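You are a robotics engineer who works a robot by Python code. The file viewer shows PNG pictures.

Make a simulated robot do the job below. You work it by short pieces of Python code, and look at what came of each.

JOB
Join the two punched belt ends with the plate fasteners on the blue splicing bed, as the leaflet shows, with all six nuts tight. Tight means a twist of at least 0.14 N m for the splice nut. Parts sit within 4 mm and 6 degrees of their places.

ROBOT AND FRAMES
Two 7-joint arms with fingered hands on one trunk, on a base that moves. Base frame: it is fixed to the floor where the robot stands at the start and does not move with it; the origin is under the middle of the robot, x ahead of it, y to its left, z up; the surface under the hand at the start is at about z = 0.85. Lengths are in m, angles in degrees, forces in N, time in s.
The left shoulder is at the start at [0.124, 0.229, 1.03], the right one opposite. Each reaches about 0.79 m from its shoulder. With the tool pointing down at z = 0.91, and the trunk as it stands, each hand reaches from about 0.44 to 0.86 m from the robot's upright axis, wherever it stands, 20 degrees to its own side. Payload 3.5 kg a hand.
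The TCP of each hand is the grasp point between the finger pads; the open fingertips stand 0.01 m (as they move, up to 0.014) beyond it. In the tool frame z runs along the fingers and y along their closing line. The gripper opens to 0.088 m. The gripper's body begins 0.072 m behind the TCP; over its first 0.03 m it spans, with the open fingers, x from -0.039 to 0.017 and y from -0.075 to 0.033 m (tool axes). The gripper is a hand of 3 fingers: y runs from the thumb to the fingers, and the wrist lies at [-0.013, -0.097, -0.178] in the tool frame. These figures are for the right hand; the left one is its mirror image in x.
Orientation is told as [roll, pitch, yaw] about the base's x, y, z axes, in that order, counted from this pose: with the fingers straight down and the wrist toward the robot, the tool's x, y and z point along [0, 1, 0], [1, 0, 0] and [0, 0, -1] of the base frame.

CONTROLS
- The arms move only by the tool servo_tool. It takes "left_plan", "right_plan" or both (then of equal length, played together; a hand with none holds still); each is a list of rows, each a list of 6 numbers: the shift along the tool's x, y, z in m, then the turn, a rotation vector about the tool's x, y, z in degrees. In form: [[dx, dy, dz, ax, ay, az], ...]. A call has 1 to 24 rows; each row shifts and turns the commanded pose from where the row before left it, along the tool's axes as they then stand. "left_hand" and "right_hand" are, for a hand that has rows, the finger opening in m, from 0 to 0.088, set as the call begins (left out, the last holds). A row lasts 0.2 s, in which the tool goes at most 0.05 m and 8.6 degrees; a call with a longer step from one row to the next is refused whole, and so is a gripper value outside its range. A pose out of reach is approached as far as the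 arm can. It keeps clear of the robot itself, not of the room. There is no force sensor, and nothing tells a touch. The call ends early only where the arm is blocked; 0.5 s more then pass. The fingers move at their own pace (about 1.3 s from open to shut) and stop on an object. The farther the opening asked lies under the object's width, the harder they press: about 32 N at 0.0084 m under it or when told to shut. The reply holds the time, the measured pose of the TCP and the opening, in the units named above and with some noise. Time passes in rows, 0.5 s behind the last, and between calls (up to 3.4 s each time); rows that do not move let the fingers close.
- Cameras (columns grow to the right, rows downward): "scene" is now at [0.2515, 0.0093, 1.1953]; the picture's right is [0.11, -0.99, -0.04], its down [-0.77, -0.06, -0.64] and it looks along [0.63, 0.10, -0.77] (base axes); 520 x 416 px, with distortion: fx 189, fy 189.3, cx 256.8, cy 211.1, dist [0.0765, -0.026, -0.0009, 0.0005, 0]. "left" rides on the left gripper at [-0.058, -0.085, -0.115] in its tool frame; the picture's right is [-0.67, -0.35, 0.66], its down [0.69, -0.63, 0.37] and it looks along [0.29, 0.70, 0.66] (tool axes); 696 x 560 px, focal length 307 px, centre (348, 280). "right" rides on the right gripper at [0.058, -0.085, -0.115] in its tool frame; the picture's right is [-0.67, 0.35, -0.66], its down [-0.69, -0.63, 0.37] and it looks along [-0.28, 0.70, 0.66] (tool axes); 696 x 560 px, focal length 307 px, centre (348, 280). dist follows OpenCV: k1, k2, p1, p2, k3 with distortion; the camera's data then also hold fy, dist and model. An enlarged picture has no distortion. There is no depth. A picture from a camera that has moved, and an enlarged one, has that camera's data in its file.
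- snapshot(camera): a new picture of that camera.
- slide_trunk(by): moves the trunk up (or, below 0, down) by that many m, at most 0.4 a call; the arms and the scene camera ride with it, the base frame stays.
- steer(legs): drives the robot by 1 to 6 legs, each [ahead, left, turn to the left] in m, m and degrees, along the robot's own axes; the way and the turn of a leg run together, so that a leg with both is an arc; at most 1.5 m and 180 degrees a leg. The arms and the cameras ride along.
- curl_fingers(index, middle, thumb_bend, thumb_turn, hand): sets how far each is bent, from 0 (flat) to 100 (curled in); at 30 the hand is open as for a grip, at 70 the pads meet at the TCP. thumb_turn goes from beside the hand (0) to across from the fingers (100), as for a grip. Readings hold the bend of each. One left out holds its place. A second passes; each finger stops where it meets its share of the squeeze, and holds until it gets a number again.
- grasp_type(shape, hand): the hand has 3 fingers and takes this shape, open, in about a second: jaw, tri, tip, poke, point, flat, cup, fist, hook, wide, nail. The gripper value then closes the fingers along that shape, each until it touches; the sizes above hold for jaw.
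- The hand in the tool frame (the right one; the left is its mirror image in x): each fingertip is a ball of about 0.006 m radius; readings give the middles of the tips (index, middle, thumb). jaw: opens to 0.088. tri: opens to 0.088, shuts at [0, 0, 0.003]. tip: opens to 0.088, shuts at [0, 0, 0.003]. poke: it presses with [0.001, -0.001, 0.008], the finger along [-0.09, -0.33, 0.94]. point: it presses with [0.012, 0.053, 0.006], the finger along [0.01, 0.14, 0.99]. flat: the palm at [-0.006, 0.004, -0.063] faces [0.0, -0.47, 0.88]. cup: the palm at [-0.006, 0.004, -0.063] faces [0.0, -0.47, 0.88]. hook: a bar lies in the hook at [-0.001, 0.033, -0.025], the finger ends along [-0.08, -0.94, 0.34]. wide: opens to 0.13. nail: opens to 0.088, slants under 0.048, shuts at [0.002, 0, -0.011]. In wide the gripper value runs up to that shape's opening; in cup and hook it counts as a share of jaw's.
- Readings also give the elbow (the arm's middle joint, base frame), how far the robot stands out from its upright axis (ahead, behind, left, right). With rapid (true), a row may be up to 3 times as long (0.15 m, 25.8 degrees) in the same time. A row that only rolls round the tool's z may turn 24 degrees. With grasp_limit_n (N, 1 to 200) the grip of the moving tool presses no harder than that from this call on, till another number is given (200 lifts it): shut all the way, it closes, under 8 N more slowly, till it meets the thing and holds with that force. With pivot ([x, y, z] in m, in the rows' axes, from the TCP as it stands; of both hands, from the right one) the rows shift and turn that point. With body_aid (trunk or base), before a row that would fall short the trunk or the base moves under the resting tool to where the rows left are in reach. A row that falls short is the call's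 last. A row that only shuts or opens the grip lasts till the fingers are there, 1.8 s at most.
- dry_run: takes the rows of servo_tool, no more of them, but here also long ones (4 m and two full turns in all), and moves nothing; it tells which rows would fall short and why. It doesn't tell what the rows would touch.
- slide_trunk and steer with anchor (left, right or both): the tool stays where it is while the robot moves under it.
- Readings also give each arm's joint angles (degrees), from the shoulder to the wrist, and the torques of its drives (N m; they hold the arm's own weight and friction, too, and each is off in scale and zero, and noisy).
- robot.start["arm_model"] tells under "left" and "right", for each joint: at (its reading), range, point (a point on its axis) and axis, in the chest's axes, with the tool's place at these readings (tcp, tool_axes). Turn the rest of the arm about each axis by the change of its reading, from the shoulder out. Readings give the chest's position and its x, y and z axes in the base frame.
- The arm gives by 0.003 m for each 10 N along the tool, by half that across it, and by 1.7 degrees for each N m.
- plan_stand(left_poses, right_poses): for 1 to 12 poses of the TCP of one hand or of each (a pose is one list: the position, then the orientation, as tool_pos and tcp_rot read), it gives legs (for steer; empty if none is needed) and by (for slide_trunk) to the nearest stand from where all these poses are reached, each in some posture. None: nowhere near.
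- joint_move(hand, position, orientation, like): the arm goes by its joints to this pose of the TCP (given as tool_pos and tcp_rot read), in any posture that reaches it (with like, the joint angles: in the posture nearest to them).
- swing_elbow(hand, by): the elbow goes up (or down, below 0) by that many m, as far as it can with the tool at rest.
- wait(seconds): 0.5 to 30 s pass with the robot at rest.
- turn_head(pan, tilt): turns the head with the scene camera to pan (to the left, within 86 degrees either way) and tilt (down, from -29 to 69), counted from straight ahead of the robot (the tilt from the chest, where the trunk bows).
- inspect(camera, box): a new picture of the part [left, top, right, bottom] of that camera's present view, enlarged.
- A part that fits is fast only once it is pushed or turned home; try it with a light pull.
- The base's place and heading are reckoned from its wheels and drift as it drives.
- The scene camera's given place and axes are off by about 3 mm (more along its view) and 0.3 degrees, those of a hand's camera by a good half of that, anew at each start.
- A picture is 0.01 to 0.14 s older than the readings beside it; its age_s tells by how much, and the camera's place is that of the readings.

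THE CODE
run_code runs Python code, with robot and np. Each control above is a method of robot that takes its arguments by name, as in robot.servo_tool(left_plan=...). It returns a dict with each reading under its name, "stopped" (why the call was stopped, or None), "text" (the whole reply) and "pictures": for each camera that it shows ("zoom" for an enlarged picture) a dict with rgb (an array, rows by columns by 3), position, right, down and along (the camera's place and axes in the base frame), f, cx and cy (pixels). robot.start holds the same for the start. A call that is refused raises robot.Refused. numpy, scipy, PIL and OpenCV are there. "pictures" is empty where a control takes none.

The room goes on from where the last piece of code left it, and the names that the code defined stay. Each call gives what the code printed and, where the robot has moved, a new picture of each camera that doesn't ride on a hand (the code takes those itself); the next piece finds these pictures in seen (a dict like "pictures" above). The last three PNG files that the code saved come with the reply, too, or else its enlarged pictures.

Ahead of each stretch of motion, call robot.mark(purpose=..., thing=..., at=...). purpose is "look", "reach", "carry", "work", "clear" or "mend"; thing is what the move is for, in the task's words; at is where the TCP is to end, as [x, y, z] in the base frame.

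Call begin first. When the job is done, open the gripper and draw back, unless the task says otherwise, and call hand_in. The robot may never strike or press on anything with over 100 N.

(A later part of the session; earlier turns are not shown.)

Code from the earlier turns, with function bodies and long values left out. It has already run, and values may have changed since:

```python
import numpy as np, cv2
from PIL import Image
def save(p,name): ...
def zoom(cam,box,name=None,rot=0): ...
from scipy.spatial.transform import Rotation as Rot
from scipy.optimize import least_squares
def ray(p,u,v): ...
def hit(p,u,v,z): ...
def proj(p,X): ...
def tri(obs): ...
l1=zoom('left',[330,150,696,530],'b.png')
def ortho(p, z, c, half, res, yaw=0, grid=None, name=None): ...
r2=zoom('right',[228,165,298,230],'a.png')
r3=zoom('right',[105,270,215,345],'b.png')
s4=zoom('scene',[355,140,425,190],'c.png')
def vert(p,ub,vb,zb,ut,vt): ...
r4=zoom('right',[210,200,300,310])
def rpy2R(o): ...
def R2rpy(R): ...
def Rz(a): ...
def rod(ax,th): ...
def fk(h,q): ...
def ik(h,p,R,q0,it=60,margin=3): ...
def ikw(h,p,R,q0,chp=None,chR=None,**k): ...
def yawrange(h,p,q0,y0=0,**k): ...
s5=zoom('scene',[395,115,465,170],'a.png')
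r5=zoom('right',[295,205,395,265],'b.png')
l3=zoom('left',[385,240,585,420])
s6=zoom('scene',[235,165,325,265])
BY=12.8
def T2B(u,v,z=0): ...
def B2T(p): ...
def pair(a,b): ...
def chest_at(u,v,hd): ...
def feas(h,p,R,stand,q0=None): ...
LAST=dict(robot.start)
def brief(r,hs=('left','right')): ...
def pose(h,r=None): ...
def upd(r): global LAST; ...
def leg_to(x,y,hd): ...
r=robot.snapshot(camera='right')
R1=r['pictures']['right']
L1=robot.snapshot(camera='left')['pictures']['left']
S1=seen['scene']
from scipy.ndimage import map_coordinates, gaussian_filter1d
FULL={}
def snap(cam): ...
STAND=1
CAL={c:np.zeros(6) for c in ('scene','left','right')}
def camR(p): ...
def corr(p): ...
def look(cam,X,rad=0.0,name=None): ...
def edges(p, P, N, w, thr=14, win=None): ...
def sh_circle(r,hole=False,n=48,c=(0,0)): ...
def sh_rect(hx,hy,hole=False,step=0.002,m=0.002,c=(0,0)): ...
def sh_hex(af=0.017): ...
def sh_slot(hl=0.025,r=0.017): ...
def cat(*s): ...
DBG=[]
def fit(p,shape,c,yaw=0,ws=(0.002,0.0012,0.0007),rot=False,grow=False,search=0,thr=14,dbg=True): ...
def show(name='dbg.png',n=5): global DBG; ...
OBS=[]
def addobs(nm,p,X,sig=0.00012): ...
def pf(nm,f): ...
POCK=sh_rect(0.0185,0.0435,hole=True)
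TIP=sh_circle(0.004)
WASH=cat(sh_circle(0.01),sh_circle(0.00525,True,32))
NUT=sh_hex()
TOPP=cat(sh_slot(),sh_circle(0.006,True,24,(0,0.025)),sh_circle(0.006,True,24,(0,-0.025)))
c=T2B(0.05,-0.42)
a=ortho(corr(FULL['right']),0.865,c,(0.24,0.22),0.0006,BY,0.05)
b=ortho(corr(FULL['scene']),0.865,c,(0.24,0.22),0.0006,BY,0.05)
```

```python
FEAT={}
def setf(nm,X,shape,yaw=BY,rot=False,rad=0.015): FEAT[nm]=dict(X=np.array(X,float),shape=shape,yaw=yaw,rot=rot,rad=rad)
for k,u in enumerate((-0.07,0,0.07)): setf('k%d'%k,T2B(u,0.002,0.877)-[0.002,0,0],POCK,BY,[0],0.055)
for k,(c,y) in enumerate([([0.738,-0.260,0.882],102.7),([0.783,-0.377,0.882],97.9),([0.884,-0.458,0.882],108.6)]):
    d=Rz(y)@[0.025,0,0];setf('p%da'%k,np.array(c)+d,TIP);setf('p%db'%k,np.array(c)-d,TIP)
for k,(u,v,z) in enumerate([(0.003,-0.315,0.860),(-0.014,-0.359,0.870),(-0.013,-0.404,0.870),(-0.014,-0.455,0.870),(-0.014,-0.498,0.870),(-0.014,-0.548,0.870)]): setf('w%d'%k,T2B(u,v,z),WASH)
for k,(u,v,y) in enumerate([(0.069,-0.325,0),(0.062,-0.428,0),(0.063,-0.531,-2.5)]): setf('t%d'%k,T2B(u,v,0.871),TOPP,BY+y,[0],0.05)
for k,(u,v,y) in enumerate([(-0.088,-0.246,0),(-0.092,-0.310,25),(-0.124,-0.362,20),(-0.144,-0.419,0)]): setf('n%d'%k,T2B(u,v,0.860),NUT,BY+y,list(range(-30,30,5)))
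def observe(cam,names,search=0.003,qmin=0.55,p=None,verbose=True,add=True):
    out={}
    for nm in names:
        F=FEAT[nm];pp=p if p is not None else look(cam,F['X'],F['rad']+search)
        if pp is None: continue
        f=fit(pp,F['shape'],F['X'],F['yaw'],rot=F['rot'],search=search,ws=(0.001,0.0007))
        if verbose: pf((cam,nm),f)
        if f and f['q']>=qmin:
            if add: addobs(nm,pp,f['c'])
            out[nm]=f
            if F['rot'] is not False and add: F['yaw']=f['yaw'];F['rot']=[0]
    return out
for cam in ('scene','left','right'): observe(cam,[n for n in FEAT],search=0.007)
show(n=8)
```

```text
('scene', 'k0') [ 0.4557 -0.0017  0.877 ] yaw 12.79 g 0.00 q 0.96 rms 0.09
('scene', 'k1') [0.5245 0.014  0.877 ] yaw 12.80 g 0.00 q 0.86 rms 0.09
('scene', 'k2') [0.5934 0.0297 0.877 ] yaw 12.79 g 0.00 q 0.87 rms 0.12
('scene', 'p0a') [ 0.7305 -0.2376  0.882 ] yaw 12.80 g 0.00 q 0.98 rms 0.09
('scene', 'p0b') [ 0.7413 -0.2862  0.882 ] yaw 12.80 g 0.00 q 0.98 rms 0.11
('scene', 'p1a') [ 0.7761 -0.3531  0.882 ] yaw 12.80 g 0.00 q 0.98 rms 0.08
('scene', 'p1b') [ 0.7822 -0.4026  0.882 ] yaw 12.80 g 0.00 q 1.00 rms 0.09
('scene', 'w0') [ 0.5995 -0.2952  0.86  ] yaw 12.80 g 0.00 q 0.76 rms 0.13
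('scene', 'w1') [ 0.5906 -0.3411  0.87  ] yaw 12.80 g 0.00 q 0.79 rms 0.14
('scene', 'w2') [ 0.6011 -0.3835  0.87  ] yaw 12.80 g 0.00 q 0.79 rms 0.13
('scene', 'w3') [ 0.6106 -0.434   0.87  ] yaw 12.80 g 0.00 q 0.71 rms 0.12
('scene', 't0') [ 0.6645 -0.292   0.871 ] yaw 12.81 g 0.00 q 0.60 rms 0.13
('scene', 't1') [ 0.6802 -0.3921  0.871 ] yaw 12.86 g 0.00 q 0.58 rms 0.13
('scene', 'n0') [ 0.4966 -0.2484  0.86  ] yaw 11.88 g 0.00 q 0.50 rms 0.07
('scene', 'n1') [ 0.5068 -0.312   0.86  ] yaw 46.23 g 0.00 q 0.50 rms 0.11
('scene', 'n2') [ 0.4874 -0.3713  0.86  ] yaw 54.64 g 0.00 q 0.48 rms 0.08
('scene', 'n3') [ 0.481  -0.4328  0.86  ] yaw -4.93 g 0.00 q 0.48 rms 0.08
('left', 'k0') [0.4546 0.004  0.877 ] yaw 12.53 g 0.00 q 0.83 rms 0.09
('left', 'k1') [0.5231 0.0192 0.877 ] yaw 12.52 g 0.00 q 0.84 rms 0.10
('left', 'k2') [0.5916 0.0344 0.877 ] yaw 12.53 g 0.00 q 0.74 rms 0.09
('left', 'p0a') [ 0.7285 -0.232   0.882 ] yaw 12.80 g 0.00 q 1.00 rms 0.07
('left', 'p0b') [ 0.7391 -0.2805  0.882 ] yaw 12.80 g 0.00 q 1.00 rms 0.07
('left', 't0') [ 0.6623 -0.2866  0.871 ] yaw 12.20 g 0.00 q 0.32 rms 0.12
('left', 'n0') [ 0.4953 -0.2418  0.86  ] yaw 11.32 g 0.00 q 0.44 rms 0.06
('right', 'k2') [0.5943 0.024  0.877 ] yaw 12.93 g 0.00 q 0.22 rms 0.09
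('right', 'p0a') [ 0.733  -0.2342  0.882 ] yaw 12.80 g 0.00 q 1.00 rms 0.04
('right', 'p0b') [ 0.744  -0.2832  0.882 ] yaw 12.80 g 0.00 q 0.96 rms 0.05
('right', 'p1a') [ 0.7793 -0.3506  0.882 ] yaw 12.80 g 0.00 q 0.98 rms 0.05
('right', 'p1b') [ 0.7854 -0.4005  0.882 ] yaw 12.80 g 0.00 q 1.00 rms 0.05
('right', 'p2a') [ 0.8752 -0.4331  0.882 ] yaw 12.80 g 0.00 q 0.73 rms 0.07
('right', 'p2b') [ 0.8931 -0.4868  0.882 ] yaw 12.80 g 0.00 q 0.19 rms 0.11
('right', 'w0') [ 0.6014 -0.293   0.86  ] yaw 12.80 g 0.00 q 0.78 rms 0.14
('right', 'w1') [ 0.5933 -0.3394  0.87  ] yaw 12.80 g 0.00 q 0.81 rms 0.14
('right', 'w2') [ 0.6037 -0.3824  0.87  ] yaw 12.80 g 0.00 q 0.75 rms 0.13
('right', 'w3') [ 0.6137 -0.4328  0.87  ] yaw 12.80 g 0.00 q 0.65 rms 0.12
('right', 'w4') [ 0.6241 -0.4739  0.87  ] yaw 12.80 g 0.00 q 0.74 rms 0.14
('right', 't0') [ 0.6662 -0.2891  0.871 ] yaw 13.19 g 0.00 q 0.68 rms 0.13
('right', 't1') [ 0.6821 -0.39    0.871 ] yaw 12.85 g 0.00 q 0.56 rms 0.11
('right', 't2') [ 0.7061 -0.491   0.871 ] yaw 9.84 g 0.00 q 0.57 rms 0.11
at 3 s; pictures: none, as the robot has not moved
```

View /workdir/runs/start0/dbg.png

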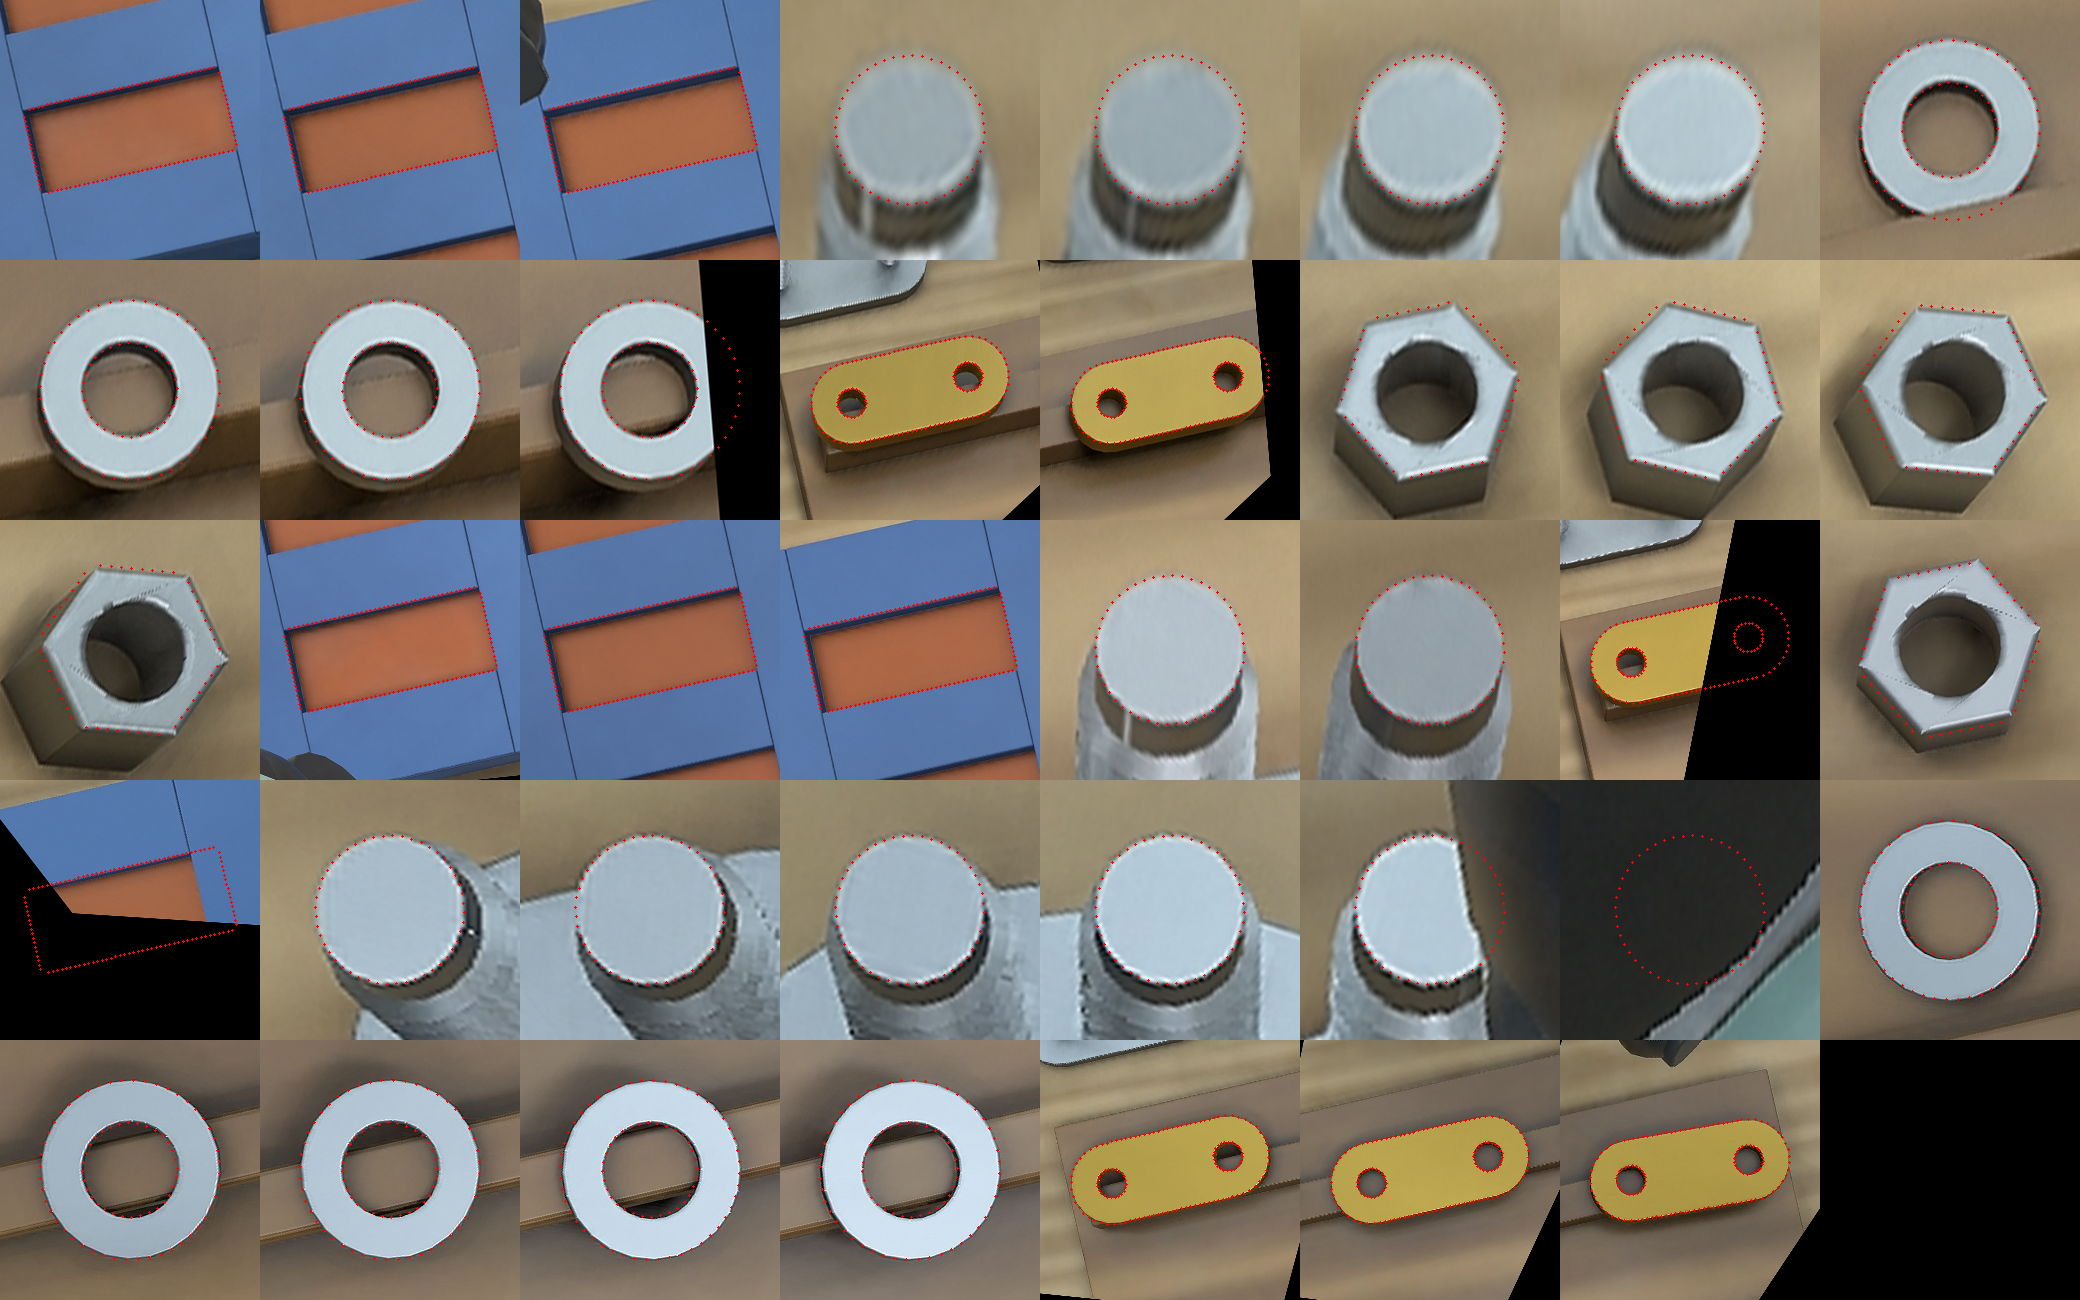

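```python
NUT=sh_hex(0.0162);WASH=cat(sh_circle(0.01),sh_circle(0.0054,True,32))
for n in FEAT:
    if n[0]=='n':FEAT[n]['shape']=NUT
    if n[0]=='w':FEAT[n]['shape']=WASH
OBS=[o for o in OBS if not(o['nm']=='p2a')]
observe('scene',['n0','n1','n2','n3'],0.005);observe('left',['n0'],0.007)
def old(p,cam):
    p['cam']=cam;p['rid']=(cam,0.0);p['stand']=0;return corr(p)
for p,cam,nms in [(s6,'scene',['k0','k1','k2']),(l3,'left',['k0','k1','k2']),(r2,'right',['p0a','p0b']),(s4,'scene',['p0a','p0b']),(r5,'right',['p1a','p1b','p2a']),(s5,'scene',['p1a','p1b','p2a','p2b']),(r3,'right',['n0','n1']),(r4,'right',['t0','w0','w1','w2']),(l1,'left',['n0'])]:
    observe(cam,nms,0.008,p=old(p,cam),qmin=0.5)
DBG=[]
STOFF={}
RN={}
def BA(verbose=True,pos_sig=0.0004,rot_sig=0.08):
    nms=sorted({o['nm'] for o in OBS});rids=sorted({o['rid'] for o in OBS});sts=sorted({o['stand'] for o in OBS}-{STAND});cams=['scene','left','right']
    ni={n:i for i,n in enumerate(nms)};ri={n:i for i,n in enumerate(rids)};si={n:i for i,n in enumerate(sts)}
    I=np.array([ni[o['nm']] for o in OBS]);Ri=np.array([ri[o['rid']] for o in OBS]);Ci=np.array([cams.index(o['cam']) for o in OBS]);Si=np.array([si.get(o['stand'],len(sts)) for o in OBS])
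    O=np.array([o['o'] for o in OBS]);RR=np.array([o['R'] for o in OBS]);D=np.array([o['d'] for o in OBS]);SG=np.array([o['sig'] for o in OBS])
    X0=np.array([FEAT[n]['X'] for n in nms]);N=len(nms);M=len(rids);K=len(sts)
    cs=np.array([[.002,.002,.004]+[np.radians(.25)]*3]+[[.0012,.0012,.002]+[np.radians(.15)]*3]*2)
    rs=np.array([pos_sig]*3+[np.radians(rot_sig)]*3);ss=np.array([.02,.02,.03])
    def un(x): return X0+x[:3*N].reshape(N,3)*1e-3,x[3*N:3*N+18].reshape(3,6)*cs,x[3*N+18:3*N+18+6*M].reshape(M,6)*rs,np.vstack([x[3*N+18+6*M:].reshape(K,3)*ss,np.zeros(3)])
    piv=np.array([0.55,-0.1,0])
    def res(x,parts=False):
        X,C,E,S=un(x);c=C[Ci];e=E[Ri];s=S[Si]
        d=np.einsum('nij,nj->ni',RR,Rot.from_rotvec(c[:,3:]).apply(D));d=Rot.from_rotvec(e[:,3:]).apply(d)
        lever=np.einsum('nij,j->ni',RR,np.array([0,0,0.15]))*(Ci>0)[:,None]
        o=O+np.einsum('nij,nj->ni',RR,c[:,:3])+e[:,:3]-np.cross(e[:,3:],lever)
        Rs=Rot.from_rotvec(np.c_[np.zeros((len(s),2)),s[:,2]]);d=Rs.apply(d);o=Rs.apply(o-piv)+piv+np.c_[s[:,:2],np.zeros(len(s))]
        v=X[I]-o;r=(v-d*(v*d).sum(1)[:,None])
        if parts:return r
        r=r/SG[:,None];r=r/np.sqrt(1+(r*r).sum(1,keepdims=True)/9)**.5
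        ex=[]
        for a,b,dist,sg in DIST:
            if a in ni and b in ni:
                w=X[ni[a]]-X[ni[b]]
                if dist: ex.append((np.linalg.norm(w)-dist)/sg)
                ex.append(w[2]/sg)
        return np.r_[r.ravel(),x[3*N:],x[:3*N]/30,ex]
    x=np.zeros(3*N+18+6*M+3*K)
    for it in range(8):
        r0=res(x);J=np.array([(res(x+1e-4*e)-r0)/1e-4 for e in np.eye(len(x))]).T
        dx=np.linalg.solve(J.T@J+1e-9*np.eye(len(x)),-J.T@r0);x+=dx
        if np.abs(dx).max()<0.01:break
    X,C,E,S=un(x);cov=np.sqrt(np.diag(np.linalg.inv(J.T@J)))
    for i,c in enumerate(cams):CAL[c]=C[i]
    for n in nms:FEAT[n]['X']=X[ni[n]]
    for r in rids:RN[r]=E[ri[r]]
    for s in sts:STOFF[s]=S[si[s]]
    rr=np.linalg.norm(res(x,True),axis=1)*1e3
    print('BA n=%d rms %.3f max %.2f'%(len(OBS),np.sqrt((rr**2).mean()),rr.max()),[(OBS[i]['nm'],OBS[i]['rid'],round(rr[i],2)) for i in np.where(rr>0.45)[0]],'reading noise',E[:,:3].std()*1e3,np.degrees(E[:,3:].std()))
    if verbose:
        for i,c in enumerate(cams):print(c,(C[i,:3]*1e3).round(2),np.degrees(C[i,3:]).round(2),'+-',(cov[3*N+6*i:3*N+6*i+3]*cs[i,:3]*1e3).round(2))
        print({s:(STOFF[s]*[1e3,1e3,57.3]).round(2) for s in sts})
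        for n in (nms if verbose is True else verbose):print(n,X[ni[n]],cov[3*ni[n]:3*ni[n]+3].round(2),round(FEAT[n]['yaw'],1))
DIST=[('k0','k1',0.07,1e-4),('k1','k2',0.07,1e-4),('p0a','p0b',0.05,1e-4),('p1a','p1b',0.05,1e-4),('p2a','p2b',0.05,1e-4),('p0a','p1a',0,1e-4),('p1a','p2a',0,1e-4),('w1','w2',0,1e-4),('w2','w3',0,1e-4),('w3','w4',0,1e-4),('w4','w5',0,1e-4),('n0','n1',0,1e-4),('n1','n2',0,1e-4),('n2','n3',0,1e-4),('t1','t2',0,1e-4)]
BA()
```

```text
('scene', 'n0') [ 0.4963 -0.2481  0.86  ] yaw 11.95 g 0.00 q 1.00 rms 0.09
('scene', 'n1') [ 0.5064 -0.3122  0.86  ] yaw 45.68 g 0.00 q 1.00 rms 0.09
('scene', 'n2') [ 0.4872 -0.3717  0.86  ] yaw 54.63 g 0.00 q 0.90 rms 0.09
('scene', 'n3') [ 0.4804 -0.4329  0.86  ] yaw -4.82 g 0.00 q 0.71 rms 0.05
('left', 'n0') [ 0.4957 -0.2419  0.86  ] yaw 11.59 g 0.00 q 0.79 rms 0.09
('scene', 'k0') [ 0.4564 -0.0036  0.877 ] yaw 12.95 g 0.00 q 0.81 rms 0.13
('scene', 'k1') [0.5251 0.012  0.877 ] yaw 12.98 g 0.00 q 0.80 rms 0.13
('scene', 'k2') [0.5938 0.0277 0.877 ] yaw 12.98 g 0.00 q 0.71 rms 0.15
('left', 'k0') [ 0.4578 -0.002   0.877 ] yaw 12.70 g 0.00 q 0.83 rms 0.10
('left', 'k1') [0.5262 0.0134 0.877 ] yaw 12.68 g 0.00 q 0.80 rms 0.09
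('left', 'k2') [0.5946 0.0289 0.877 ] yaw 12.74 g 0.00 q 0.77 rms 0.09
('right', 'p0a') [ 0.7368 -0.2373  0.882 ] yaw 12.80 g 0.00 q 1.00 rms 0.04
('right', 'p0b') [ 0.7479 -0.2863  0.882 ] yaw 12.80 g 0.00 q 1.00 rms 0.04
('scene', 'p0a') [ 0.7313 -0.2369  0.882 ] yaw 12.80 g 0.00 q 0.94 rms 0.11
('scene', 'p0b') [ 0.7423 -0.2856  0.882 ] yaw 12.80 g 0.00 q 0.96 rms 0.10
('right', 'p1a') [ 0.7836 -0.3537  0.882 ] yaw 12.80 g 0.00 q 1.00 rms 0.06
('right', 'p1b') [ 0.79   -0.4036  0.882 ] yaw 12.80 g 0.00 q 1.00 rms 0.05
('right', 'p2a') [ 0.8802 -0.4362  0.882 ] yaw 12.80 g 0.00 q 1.00 rms 0.07
('scene', 'p1a') [ 0.7774 -0.3525  0.882 ] yaw 12.80 g 0.00 q 0.90 rms 0.11
('scene', 'p1b') [ 0.7835 -0.402   0.882 ] yaw 12.80 g 0.00 q 0.90 rms 0.12
('scene', 'p2a') [ 0.8727 -0.4346  0.882 ] yaw 12.80 g 0.00 q 0.79 rms 0.10
('scene', 'p2b') [ 0.8884 -0.4818  0.882 ] yaw 12.80 g 0.00 q 0.85 rms 0.11
('right', 'n0') [ 0.5007 -0.2497  0.86  ] yaw 12.26 g 0.00 q 0.90 rms 0.12
('right', 'n1') [ 0.5112 -0.3145  0.86  ] yaw 46.66 g 0.00 q 0.88 rms 0.10
('right', 't0') [ 0.6701 -0.2925  0.871 ] yaw 13.02 g 0.00 q 0.90 rms 0.12
('right', 'w0') [ 0.6047 -0.2963  0.86  ] yaw 12.80 g 0.00 q 1.00 rms 0.08
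('right', 'w1') [ 0.5963 -0.3427  0.87  ] yaw 12.80 g 0.00 q 1.00 rms 0.08
('right', 'w2') [ 0.6069 -0.3856  0.87  ] yaw 12.80 g 0.00 q 0.84 rms 0.08
('left', 'n0') [ 0.4991 -0.2451  0.86  ] yaw 12.11 g 0.00 q 0.85 rms 0.12
BA n=59 rms 2.121 max 6.60 [('p0a', ('scene', 3.0), np.float64(1.4)), ('p0b', ('scene', 3.0), np.float64(1.27)), ('p1a', ('scene', 3.0), np.float64(1.37)), ('p1b', ('scene', 3.0), np.float64(1.5)), ('w0', ('scene', 3.0), np.float64(1.22)), ('w1', ('scene', 3.0), np.float64(1.47)), ('w2', ('scene', 3.0), np.float64(1.25)), ('w3', ('scene', 3.0), np.float64(1.66)), ('t0', ('scene', 3.0), np.float64(1.34)), ('t1', ('scene', 3.0), np.float64(1.13)), ('k0', ('left', 3.0), np.float64(2.31)), ('k1', ('left', 3.0), np.float64(2.38)), ('k2', ('left', 3.0), np.float64(2.48)), ('p0a', ('left', 3.0), np.float64(2.2)), ('p0b', ('left', 3.0), np.float64(2.21)), ('n1', ('scene', 3.0), np.float64(1.87)), ('n2', ('scene', 3.0), np.float64(3.77)), ('n3', ('scene', 3.0), np.float64(4.53)), ('n0', ('left', 3.0), np.float64(2.34)), ('k0', ('scene', 0.0), np.float64(2.77)), ('k1', ('scene', 0.0), np.float64(2.52)), ('k2', ('scene', 0.0), np.float64(2.15)), ('k0', ('left', 0.0), np.float64(1.62)), ('k1', ('left', 0.0), np.float64(1.14)), ('k2', ('left', 0.0), np.float64(0.66)), ('p0a', ('right', 0.0), np.float64(2.54)), ('p0b', ('right', 0.0), np.float64(2.36)), ('p0a', ('scene', 0.0), np.float64(1.03)), ('p0b', ('scene', 0.0), np.float64(0.69)), ('p1a', ('right', 0.0), np.float64(2.19)), ('p1b', ('right', 0.0), np.float64(1.93)), ('p2a', ('right', 0.0), np.float64(1.62)), ('p2a', ('scene', 0.0), np.float64(0.76)), ('p2b', ('scene', 0.0), np.float64(1.59)), ('n0', ('right', 0.0), np.float64(4.75)), ('n1', ('right', 0.0), np.float64(6.6)), ('t0', ('right', 0.0), np.float64(3.48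)), ('w0', ('right', 0.0), np.float64(4.14)), ('w1', ('right', 0.0), np.float64(3.18)), ('w2', ('right', 0.0), np.float64(3.13)), ('n0', ('left', 0.0), np.float64(3.12))] reading noise 0.21849451151720556 0.029316352689592335
scene [-0.69 -1.68  0.41] [-0.14  0.06  0.05] +- [1.1  1.08 1.41]
left [ 0.25 -0.55 -2.01] [-0.11  0.01 -0.11] +- [0.98 0.98 1.36]
right [-0.94  0.15  0.93] [-0.13 -0.09  0.06] +- [0.97 0.98 1.37]
{0: array([0.15, 0.06, 0.2 ])}
k0 [ 0.455  -0.0014  0.879 ] [1.24 1.2  1.35] 12.7
k1 [0.5233 0.0139 0.879 ] [1.25 1.18 1.34] 12.7
k2 [0.5916 0.0293 0.879 ] [1.27 1.19 1.34] 12.7
n0 [ 0.4961 -0.2467  0.8604] [1.18 1.11 1.61] 12.1
n1 [ 0.5058 -0.309   0.8604] [1.23 1.21 1.61] 46.7
n2 [ 0.4862 -0.3664  0.8604] [1.28 1.48 1.62] 54.6
n3 [ 0.4793 -0.4265  0.8604] [1.32 1.69 1.62] -4.8
p0a [ 0.7315 -0.2355  0.8825] [1.28 1.16 1.41] 12.8
p0b [ 0.7423 -0.2843  0.8825] [1.28 1.16 1.41] 12.8
p1a [ 0.7773 -0.3513  0.8825] [1.35 1.2  1.42] 12.8
p1b [ 0.7837 -0.4009  0.8825] [1.36 1.21 1.42] 12.8
p2a [ 0.873  -0.4328  0.8825] [1.63 1.35 1.43] 12.8
p2b [ 0.89   -0.4799  0.8825] [1.68 1.38 1.43] 12.8
t0 [ 0.6652 -0.2896  0.8708] [1.23 1.13 1.44] 13.0
t1 [ 0.6808 -0.3902  0.8714] [1.26 1.16 1.47] 12.8
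t2 [ 0.7045 -0.4906  0.8714] [1.34 1.29 1.48] 9.8
w0 [ 0.6005 -0.2931  0.859 ] [1.22 1.12 1.45] 12.8
w1 [ 0.5926 -0.3396  0.8699] [1.2  1.11 1.41] 12.8
w2 [ 0.6029 -0.3824  0.8699] [1.21 1.12 1.41] 12.8
w3 [ 0.6127 -0.4327  0.8699] [1.24 1.16 1.41] 12.8
w4 [ 0.6231 -0.4736  0.8699] [1.27 1.22 1.41] 12.8
at 3 s; pictures: 096_zoom.png, 097_zoom.png, 098_zoom.png
```

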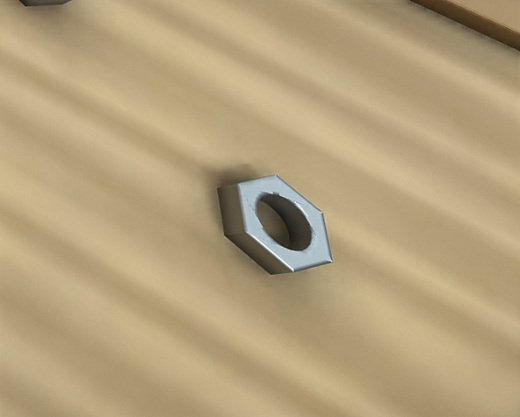

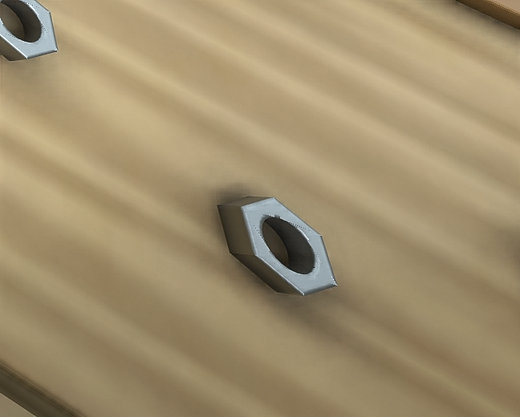

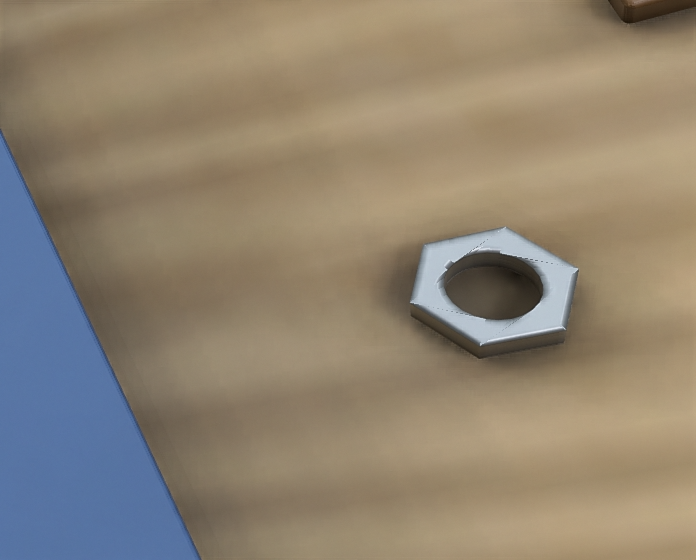

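```python
def BA(verbose=True,pos_sig=0.0004,rot_sig=0.08):
    nms=sorted({o['nm'] for o in OBS});rids=sorted({o['rid'] for o in OBS});sts=sorted({o['stand'] for o in OBS}-{STAND});cams=['scene','left','right']
    ni={n:i for i,n in enumerate(nms)};ri={n:i for i,n in enumerate(rids)};si={n:i for i,n in enumerate(sts)}
    I=np.array([ni[o['nm']] for o in OBS]);Ri=np.array([ri[o['rid']] for o in OBS]);Ci=np.array([cams.index(o['cam']) for o in OBS]);Si=np.array([si.get(o['stand'],len(sts)) for o in OBS])
    O=np.array([o['o'] for o in OBS]);RR=np.array([o['R'] for o in OBS]);D=np.array([o['d'] for o in OBS]);SG=np.array([o['sig'] for o in OBS])
    X0=np.array([FEAT[n]['X'] for n in nms]);N=len(nms);M=len(rids);K=len(sts)
    cs=np.array([[.002,.002,.004]+[np.radians(.25)]*3]+[[.0012,.0012,.002]+[np.radians(.15)]*3]*2)
    rs=np.array([pos_sig]*3+[np.radians(rot_sig)]*3);ss=np.array([.02,.02,.03])
    def un(x): return X0+x[:3*N].reshape(N,3)*1e-3,x[3*N:3*N+18].reshape(3,6)*cs,x[3*N+18:3*N+18+6*M].reshape(M,6)*rs,np.vstack([x[3*N+18+6*M:].reshape(K,3)*ss,np.zeros(3)])
    piv=np.array([0.55,-0.1,0]);Wt=np.ones(len(OBS))
    lever=np.einsum('nij,j->ni',RR,np.array([0,0,0.15]))*(Ci>0)[:,None]
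    dl=[(ni[a],ni[b],dist,sg) for a,b,dist,sg in DIST if a in ni and b in ni]
    def res(x,parts=False):
        X,C,E,S=un(x);c=C[Ci];e=E[Ri];s=S[Si]
        d=np.einsum('nij,nj->ni',RR,Rot.from_rotvec(c[:,3:]).apply(D));d=Rot.from_rotvec(e[:,3:]).apply(d)
        o=O+np.einsum('nij,nj->ni',RR,c[:,:3])+e[:,:3]-np.cross(e[:,3:],lever)
        Rs=Rot.from_rotvec(np.c_[np.zeros((len(s),2)),s[:,2]]);d=Rs.apply(d);o=Rs.apply(o-piv)+piv+np.c_[s[:,:2],np.zeros(len(s))]
        v=X[I]-o;r=(v-d*(v*d).sum(1)[:,None])
        if parts:return r
        r=r/SG[:,None]*Wt[:,None];ex=[]
        for a,b,dist,sg in dl:
            w=X[a]-X[b]
            if dist: ex.append((np.sqrt(w@w)-dist)/sg)
            ex.append(w[2]/sg)
        return np.r_[r.ravel(),x[3*N:],x[:3*N]/30,ex]
    x=np.zeros(3*N+18+6*M+3*K)
    for it in range(7):
        r0=res(x)
        if it<3:
            Wt[:]=1;r0=res(x);J0=np.array([(res(x+1e-4*e)-r0)/1e-4 for e in np.eye(len(x))]).T
        if it>=2:
            rr=np.linalg.norm(res(x,True),axis=1)/SG;Wt[:]=1/np.sqrt(1+rr**2/6);r0=res(x)
        J=J0.copy();J[:3*len(OBS)]*=np.repeat(Wt,3)[:,None]
        x+=np.linalg.solve(J.T@J,-J.T@r0)
    X,C,E,S=un(x);cov=np.sqrt(np.diag(np.linalg.inv(J.T@J)))
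    for i,c in enumerate(cams):CAL[c]=C[i]
    for n in nms:FEAT[n]['X']=X[ni[n]]
    for r in rids:RN[r]=E[ri[r]]
    for s in sts:STOFF[s]=S[si[s]]
    rr=np.linalg.norm(res(x,True),axis=1)*1e3
    print('BA n=%d rms %.3f max %.2f'%(len(OBS),np.sqrt((rr**2).mean()),rr.max()),[(OBS[i]['nm'],OBS[i]['rid'],round(float(rr[i]),2)) for i in np.where(rr>0.45)[0]][:10],'reading noise %.2f %.3f'%(E[:,:3].std()*1e3,np.degrees(E[:,3:].std())))
    if verbose:
        for i,c in enumerate(cams):print(c,(C[i,:3]*1e3).round(2),np.degrees(C[i,3:]).round(2),'+-',(cov[3*N+6*i:3*N+6*i+3]*cs[i,:3]*1e3).round(2))
        print({s:(STOFF[s]*[1e3,1e3,57.3]).round(2) for s in sts})
        for n in (nms if verbose is True else verbose):
            if n in ni: print(n,X[ni[n]],cov[3*ni[n]:3*ni[n]+3].round(2),round(FEAT[n]['yaw'],1))
def nopic(): Image.new('RGB',(8,8)).save('none.png')
BA();nopic()
```

```text
BA n=59 rms 0.061 max 0.13 [] reading noise 0.30 0.034
scene [-1.19 -1.94  0.12] [-0.11 -0.02 -0.01] +- [0.94 0.95 1.32]
left [ 0.64 -1.16 -2.91] [-0.09  0.   -0.09] +- [0.9  0.9  1.28]
right [-1.52 -0.15  0.66] [-0.17 -0.07  0.03] +- [0.9  0.92 1.27]
{0: array([-1.98,  2.82, -0.13])}
k0 [ 0.4543 -0.0002  0.8793] [1.17 1.11 1.2 ] 12.7
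k1 [0.5226 0.0152 0.8793] [1.18 1.1  1.19] 12.7
k2 [0.5909 0.0307 0.8794] [1.2  1.11 1.19] 12.7
n0 [ 0.4977 -0.2458  0.8572] [1.06 1.03 1.26] 12.1
n1 [ 0.508  -0.3107  0.8572] [1.07 1.03 1.26] 46.7
n2 [ 0.4887 -0.3709  0.8572] [1.09 1.06 1.26] 54.6
n3 [ 0.4819 -0.4328  0.8572] [1.11 1.12 1.27] -4.8
p0a [ 0.7315 -0.2349  0.8813] [1.13 1.11 1.23] 12.8
p0b [ 0.7424 -0.2838  0.8813] [1.13 1.11 1.22] 12.8
p1a [ 0.7774 -0.351   0.8813] [1.18 1.15 1.24] 12.8
p1b [ 0.7835 -0.4006  0.8813] [1.19 1.16 1.24] 12.8
p2a [ 0.8726 -0.4332  0.8813] [1.34 1.27 1.24] 12.8
p2b [ 0.8883 -0.4807  0.8813] [1.35 1.29 1.25] 12.8
t0 [ 0.6647 -0.2896  0.8708] [1.11 1.07 1.22] 13.0
t1 [ 0.6805 -0.39    0.8709] [1.13 1.09 1.25] 12.8
t2 [ 0.7042 -0.4907  0.8709] [1.19 1.17 1.25] 9.8
w0 [ 0.6003 -0.293   0.8592] [1.1  1.05 1.22] 12.8
w1 [ 0.5921 -0.3393  0.8686] [1.09 1.04 1.22] 12.8
w2 [ 0.6025 -0.3821  0.8686] [1.1  1.05 1.22] 12.8
w3 [ 0.6123 -0.4328  0.8686] [1.12 1.07 1.22] 12.8
w4 [ 0.6227 -0.4738  0.8686] [1.15 1.1  1.23] 12.8
at 3 s; pictures: none.png
```

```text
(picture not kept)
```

```python
CMD={h:pose(h) for h in ('left','right')}
def fine(p0,R0,wps,blend=0.02):
    P=[np.array(p0)]+[np.array(w[0],float) for w in wps];Q=[R0]+[w[1] for w in wps]
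    def lerp(i,t): return P[i]+(P[i+1]-P[i])*t,Rot.from_rotvec(Rot.from_matrix(Q[i+1]@Q[i].T).as_rotvec()*t).as_matrix()@Q[i]
    L=[max(np.linalg.norm(P[i+1]-P[i]),1e-9) for i in range(len(wps))];out=[]
    for i in range(len(wps)):
        a=min(0.5,blend/L[i]) if i>0 else 0;b=min(0.5,blend/L[i]) if i<len(wps)-1 else 0
        for t in np.linspace(a,1-b,30):out.append(lerp(i,t))
        if b:
            a2=min(0.5,blend/L[i+1])
            for t in np.linspace(0,1,14)[1:-1]:
                A=lerp(i,1-b+b*t);B=lerp(i+1,a2*t)
                out.append((A[0]*(1-t)+B[0]*t,Rot.from_rotvec(Rot.from_matrix(B[1]@A[1].T).as_rotvec()*t).as_matrix()@A[1]))
    return out
def cost(F,v,w):
    s=[0]
    for a,b in zip(F[:-1],F[1:]):
        s.append(s[-1]+max(np.linalg.norm(b[0]-a[0])/v,np.degrees(Rot.from_matrix(b[1]@a[1].T).magnitude())/w,1e-9))
    return np.array(s)
def prof(n):
    w=np.ones(n)
    if n>=3:w[0]=w[-1]=0.5
    if n>=7:w[0]=w[-1]=0.35;w[1]=w[-2]=0.75
    return np.cumsum(w)/w.sum(),w.sum()
def nrows(S):
    n=1
    while prof(n)[1]<S:n+=1
    return n
def sample(F,s,n):
    out=[]
    for t in prof(n)[0]*s[-1]:
        i=min(np.searchsorted(s,t,side='right')-1,len(F)-2);f=np.clip((t-s[i])/(s[i+1]-s[i]),0,1);a,b=F[i],F[i+1]
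        out.append((a[0]+(b[0]-a[0])*f,Rot.from_rotvec(Rot.from_matrix(b[1]@a[1].T).as_rotvec()*f).as_matrix()@a[1]))
    return out
def torows(c,ps):
    rows=[];p,R=c
    for q,Q in ps:
        rows.append([float(x) for x in np.r_[R.T@(q-p),np.degrees(Rot.from_matrix(R.T@Q).as_rotvec())]]);p,R=q,Q
    return rows
def play(ps,grip={},dry=False,quiet=False,**kw):
    n=len(next(iter(ps.values())))
    if dry:
        c=dict(CMD);rows={h:torows(c[h],ps[h]) for h in ps}
        if n>24:
            idx=np.linspace(0,n-1,24).round().astype(int);rows={h:torows(c[h],[ps[h][i] for i in idx]) for h in ps}
        r=robot.dry_run(**{h+'_plan':rows[h] for h in ps});print('DRY',n,r['text']);return r
    for k in range(0,n,24):
        a={h+'_plan':torows(CMD[h],ps[h][k:k+24]) for h in ps}
        if k==0:a.update({h+'_hand':float(g) for h,g in grip.items() if g is not None})
        r=upd(robot.servo_tool(**a,**kw))
        for h in ps:CMD[h]=ps[h][k:k+24][-1]
        if r['stopped']:
            print('STOPPED',r['text'])
            for h in ps:CMD[h]=pose(h)
            raise RuntimeError('stopped')
    if not quiet:
        for h in ps:
            p,R=pose(h);print('t=%.1f %s pos %s err %s rot %s rerr %s gap %.4f bend %s'%(r['clock'],h,p,((p-CMD[h][0])*1e3).round(1),r[h+'_tcp_rot'],np.degrees(Rot.from_matrix(R@CMD[h][1].T).as_rotvec()).round(1),r[h+'_finger_gap'],r[h+'_bend']))
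    return r
def move(right=None,left=None,rg=None,lg=None,v=0.04,w=8.0,blend=0.02,hold=0,pre=0,**kw):
    W={h:x for h,x in (('right',right),('left',left)) if x is not None}
    F={h:fine(*CMD[h],W[h],blend) for h in W};S={h:cost(F[h],v,w) for h in W}
    n=max(nrows(S[h][-1]) for h in W)
    ps={h:[CMD[h]]*pre+sample(F[h],S[h],n) for h in W}
    for h in ps: ps[h]+= [ps[h][-1]]*hold
    return play(ps,{h:g for h,g in (('right',rg),('left',lg)) if h in W},**kw)
def grip(h,g,n=1,**kw): return play({h:[CMD[h]]*n},{h:g},**kw)
def Y(yaw): return rpy2R([0,0,yaw])
UP=np.array([0,0,1.])
def plate(k):
    c,y,d=pair(FEAT['p%da'%k]['X'],FEAT['p%db'%k]['X']);return c,y
BED=FEAT['k1']['X'][:2].copy();d=FEAT['k2']['X']-FEAT['k0']['X'];BY=np.degrees(np.arctan2(d[1],d[0]));print(BED,BY)
R1['cam']='right';S1['cam']='scene';print('leaflet top',B2T(tri([(corr(R1),457,154),(corr(S1),519,33)])[0]),tri([(corr(R1),457,154),(corr(S1),519,33)]),B2T(hit(corr(R1),254,271,0.85)))
c,y=plate(0);print(c,y)
tr=[(np.r_[c[:2],0.915],Y(y))];tl=[(T2B(-0.17,0.2,1.06),Y(BY-30))]
move(right=[(np.r_[c[:2]+[-0.01,-0.01],0.98],Y(y-10))]+tr,left=tl,dry=True);
```

```text
[0.5226 0.0152] 12.727119542412215
leaflet top [ 0.3577 -0.3381] (array([ 0.946 , -0.2358,  1.1169]), [0.3, 0.3]) [ 0.2167 -0.3348]
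[ 0.737  -0.2593  0.8813] 102.51026433753164
DRY 11 every row is in reach
left fingertips at the last pose, as now bent (base frame): [[0.356, 0.155, 1.059], [0.361, 0.168, 1.058], [0.263, 0.189, 1.06]]
right fingertips at the last pose, as now bent (base frame): [[0.72, -0.213, 0.915], [0.733, -0.209, 0.914], [0.746, -0.309, 0.916]]
at 3 s; pictures: scene
```

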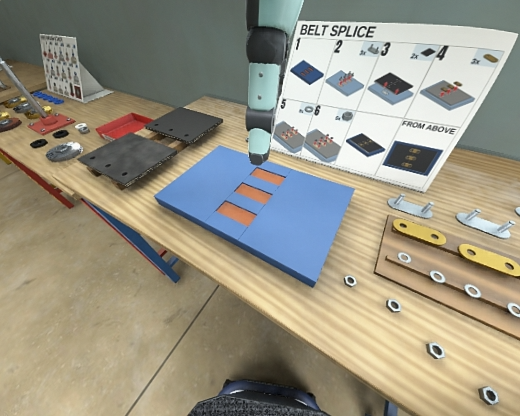

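```python
robot.mark(purpose='reach',thing='stud plate 1',at=[float(c[0]),float(c[1]),0.905])
move(right=[(np.r_[c[:2]+[-0.01,-0.01],0.98],Y(y-10)),(np.r_[c[:2],0.905],Y(y))],left=tl,rg=0.074);
print(LAST['text'])
save(snap('right'),'a.png');save(snap('left'),'b.png')
```

```text
t=6.3 right pos [ 0.7358 -0.2598  0.9073] err [-1.2 -0.5  2.3] rot [-0.1, 0.0, 102.2] rerr [ 0.  -0.1 -0.3] gap 0.0729 bend [37.0, 37.0, 37.0, 98.0]
t=6.3 left pos [0.3102 0.1726 1.0612] err [-2.5 -0.3  1.2] rot [-0.2, -0.2, -17.5] rerr [-0.3 -0.1 -0.2] gap 0.0877 bend [30.0, 30.0, 30.0, 97.0]
clock: 6.3
left_tool_pos: [0.3102, 0.1726, 1.0612]
left_tcp_rot: [-0.2, -0.2, -17.5]
left_finger_gap: 0.0877
left_shape: jaw
left_bend: [30.0, 30.0, 30.0, 97.0]
left_fingertips: [[-0.0054, 0.0494, 0.0017], [0.0084, 0.0498, 0.0035], [0.0002, -0.0499, 0.0011]]
left_joint angles: [104.4, 101.6, -53.6, 97.9, 157.4, -98.1, 5.9]
left_joint torques: [6.55, 3.35, 5.31, -1.64, 0.29, 0.27, -0.08]
left_elbow: [-0.0279, 0.145, 1.1075]
right_tool_pos: [0.7358, -0.2598, 0.9073]
right_tcp_rot: [-0.1, 0.0, 102.2]
right_finger_gap: 0.0729
right_shape: jaw
right_bend: [37.0, 37.0, 37.0, 98.0]
right_fingertips: [[0.0047, 0.0428, 0.0035], [-0.0094, 0.0434, 0.0033], [-0.0007, -0.0441, 0.002]]
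right_joint angles: [65.7, 72.5, -19.3, 94.9, 132.9, -100.2, 1.0]
right_joint torques: [12.83, 7.87, 6.92, 1.44, 0.21, 0.26, 0.02]
right_elbow: [0.6431, -0.5845, 0.9705]
left joints allow a turn about the tool's z of: [10.0, -130.0]
right joints allow a turn about the tool's z of: [130.0, -40.0]
trunk travel left (down, up): [-0.1, 0.355]
robot x, y, heading: [0.1133, -0.3885, 37.7]
stands out: [0.613, 0.25, 0.575, 0.556]
chest position: [0.1715, -0.3427, 1.0094]
chest axes: [[0.7484, 0.5765, -0.3279], [-0.6102, 0.7922, -0.0001], [0.2597, 0.2002, 0.9447]]
head pan, tilt: [6.9, 31.2]
at 6 s; pictures: scene, a.png, b.png
```

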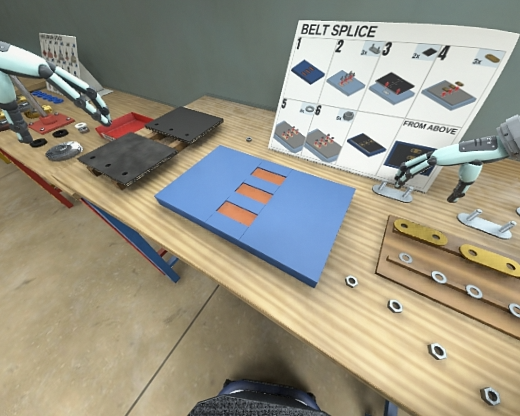

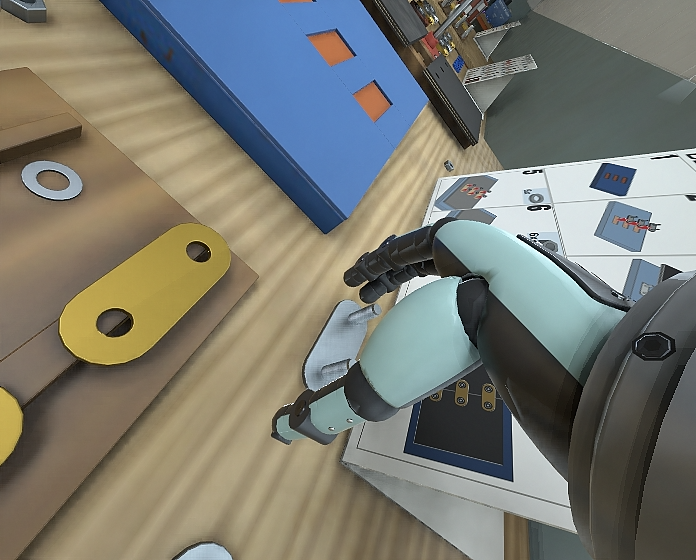

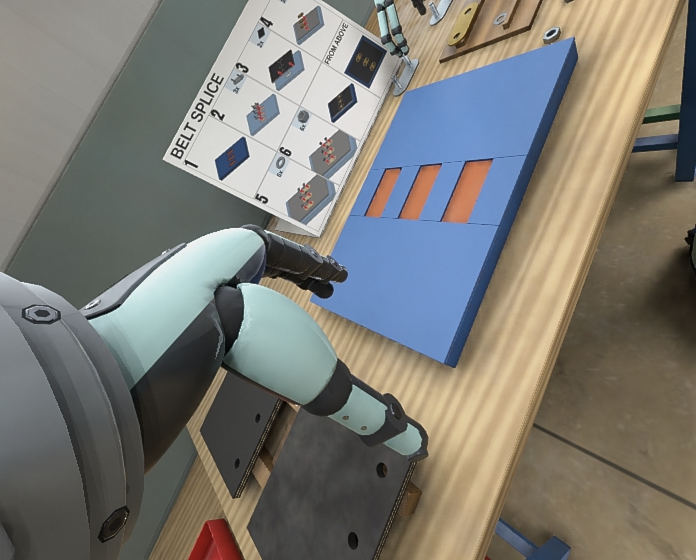

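```python
observe('right',['p0a','w0','t0','k1','k2'],0.003);observe('left',['k0','k1','k2','p0a','n0','w0'],0.004);observe('scene',['k0','k2','p0a','p1a','n0','n3','w1'],0.002,verbose=False)
show(n=6)
BA(['p0a','p0b','k1','n0'])
def tips(h,r=None):
    r=r or LAST;p,R=pose(h,r);return p+np.array(r[h+'_fingertips'])@R.T
def overlay(p,pts=(),rad=0.006,name=None,col=(255,0,0),im=None):
    im=p['rgb'].copy() if im is None else im
    for X in pts:
        uv=proj(p,X);r=p['f']*rad/((X-p['position'])@p['along']);cv2.circle(im,tuple(int(round(x)) for x in uv),max(1,int(r)),col,1)
    if name:Image.fromarray(im).save(name)
    return im
p=look('right',pose('right')[0],0.055);overlay(p,tips('right'),name='a.png')
p=look('scene',pose('right')[0],0.06);overlay(p,tips('right'),name='b.png');
```

```text
('right', 'p0a') [ 0.7285 -0.2365  0.8813] yaw 12.80 g 0.00 q 0.12 rms 0.11
('right', 'w0') [ 0.6006 -0.2941  0.8592] yaw 12.80 g 0.00 q 0.79 rms 0.11
('right', 't0') [ 0.6654 -0.2909  0.8708] yaw 12.73 g 0.00 q 0.43 rms 0.10
('right', 'k1') [0.5227 0.0143 0.8793] yaw 12.61 g 0.00 q 0.75 rms 0.10
('right', 'k2') [0.5917 0.0295 0.8794] yaw 12.73 g 0.00 q 0.60 rms 0.08
('left', 'k0') [ 0.4549 -0.0009  0.8793] yaw 12.67 g 0.00 q 0.75 rms 0.08
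('left', 'k1') [0.5229 0.0146 0.8793] yaw 12.65 g 0.00 q 0.68 rms 0.09
('left', 'k2') [0.5909 0.03   0.8794] yaw 12.68 g 0.00 q 0.70 rms 0.08
('left', 'p0a') None
('left', 'n0') [ 0.4978 -0.2461  0.8572] yaw 12.14 g 0.00 q 0.79 rms 0.10
('left', 'w0') [ 0.5995 -0.2925  0.8592] yaw 12.80 g 0.00 q 0.85 rms 0.12
BA n=73 rms 0.074 max 0.24 [] reading noise 0.29 0.033
scene [-0.42 -2.08  0.13] [-0.1  -0.02 -0.04] +- [0.61 0.78 0.92]
left [ 1.38 -1.33 -3.34] [-0.05 -0.05 -0.16] +- [0.76 0.67 0.87]
right [-1.14 -0.27  0.78] [-0.18 -0.03 -0.02] +- [0.75 0.64 0.83]
{0: array([-1.38,  2.49, -0.13])}
p0a [ 0.7321 -0.2357  0.8818] [0.54 0.51 1.06] 12.8
p0b [ 0.743  -0.2845  0.8818] [0.56 0.52 1.05] 12.8
k1 [0.5232 0.0141 0.8798] [0.49 0.46 1.02] 12.7
n0 [ 0.4983 -0.2466  0.858 ] [0.51 0.45 1.03] 12.3
at 6 s; pictures: dbg.png, a.png, b.png
```

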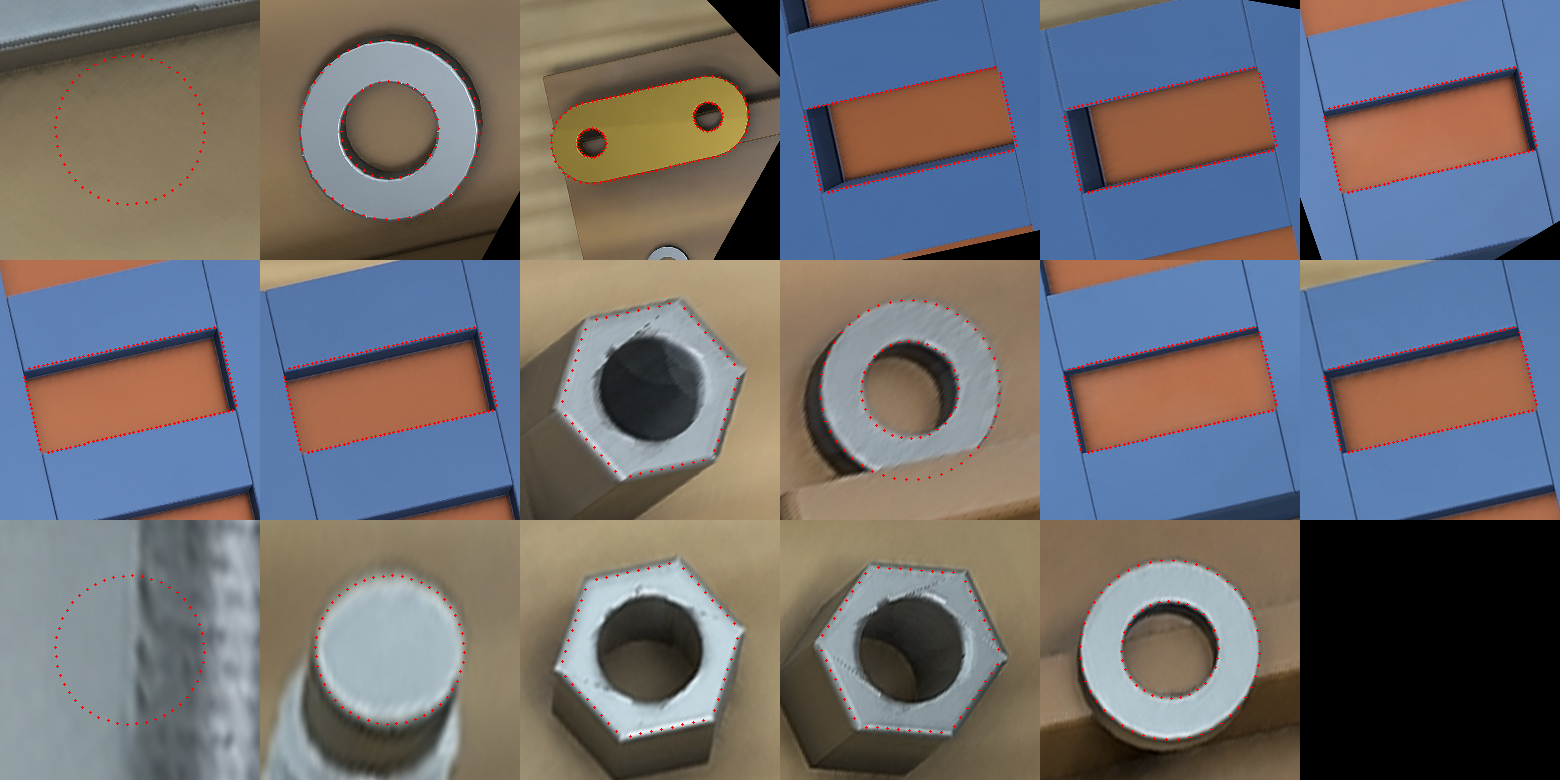

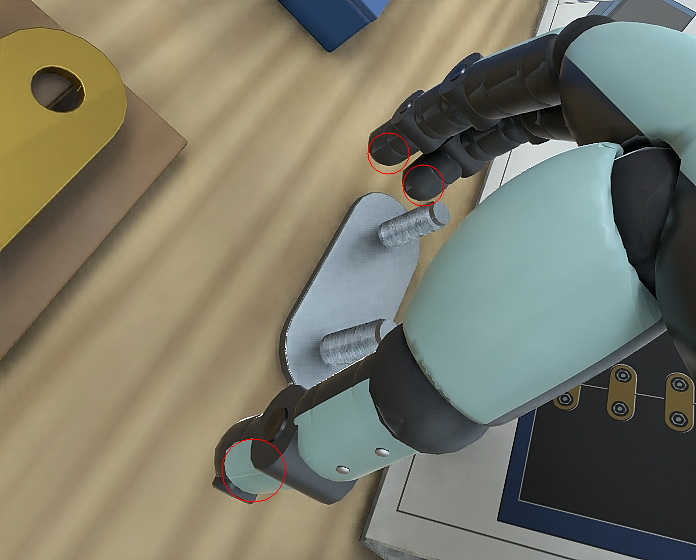

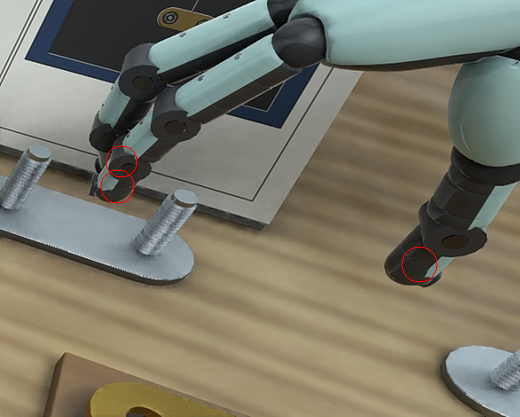

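```python
c0=T2B(0.16,-0.33)
a=ortho(corr(dict(S1)),0.8535,c0,(0.1,0.13),0.0006,BY,0.05)
p=look('scene',np.r_[c0[:2],0.86],0.14);b=ortho(p,0.8535,c0,(0.1,0.13),0.0006,BY,0.05)
p=corr(FULL['right']);d=ortho(p,0.8535,c0,(0.1,0.13),0.0006,BY,0.05)
Image.fromarray(np.hstack([a,b,d])).save('a.png')
look('left',np.r_[c[:2],0.87],0.1,'b.png');
```

```text
at 6 s; pictures: a.png, b.png
```

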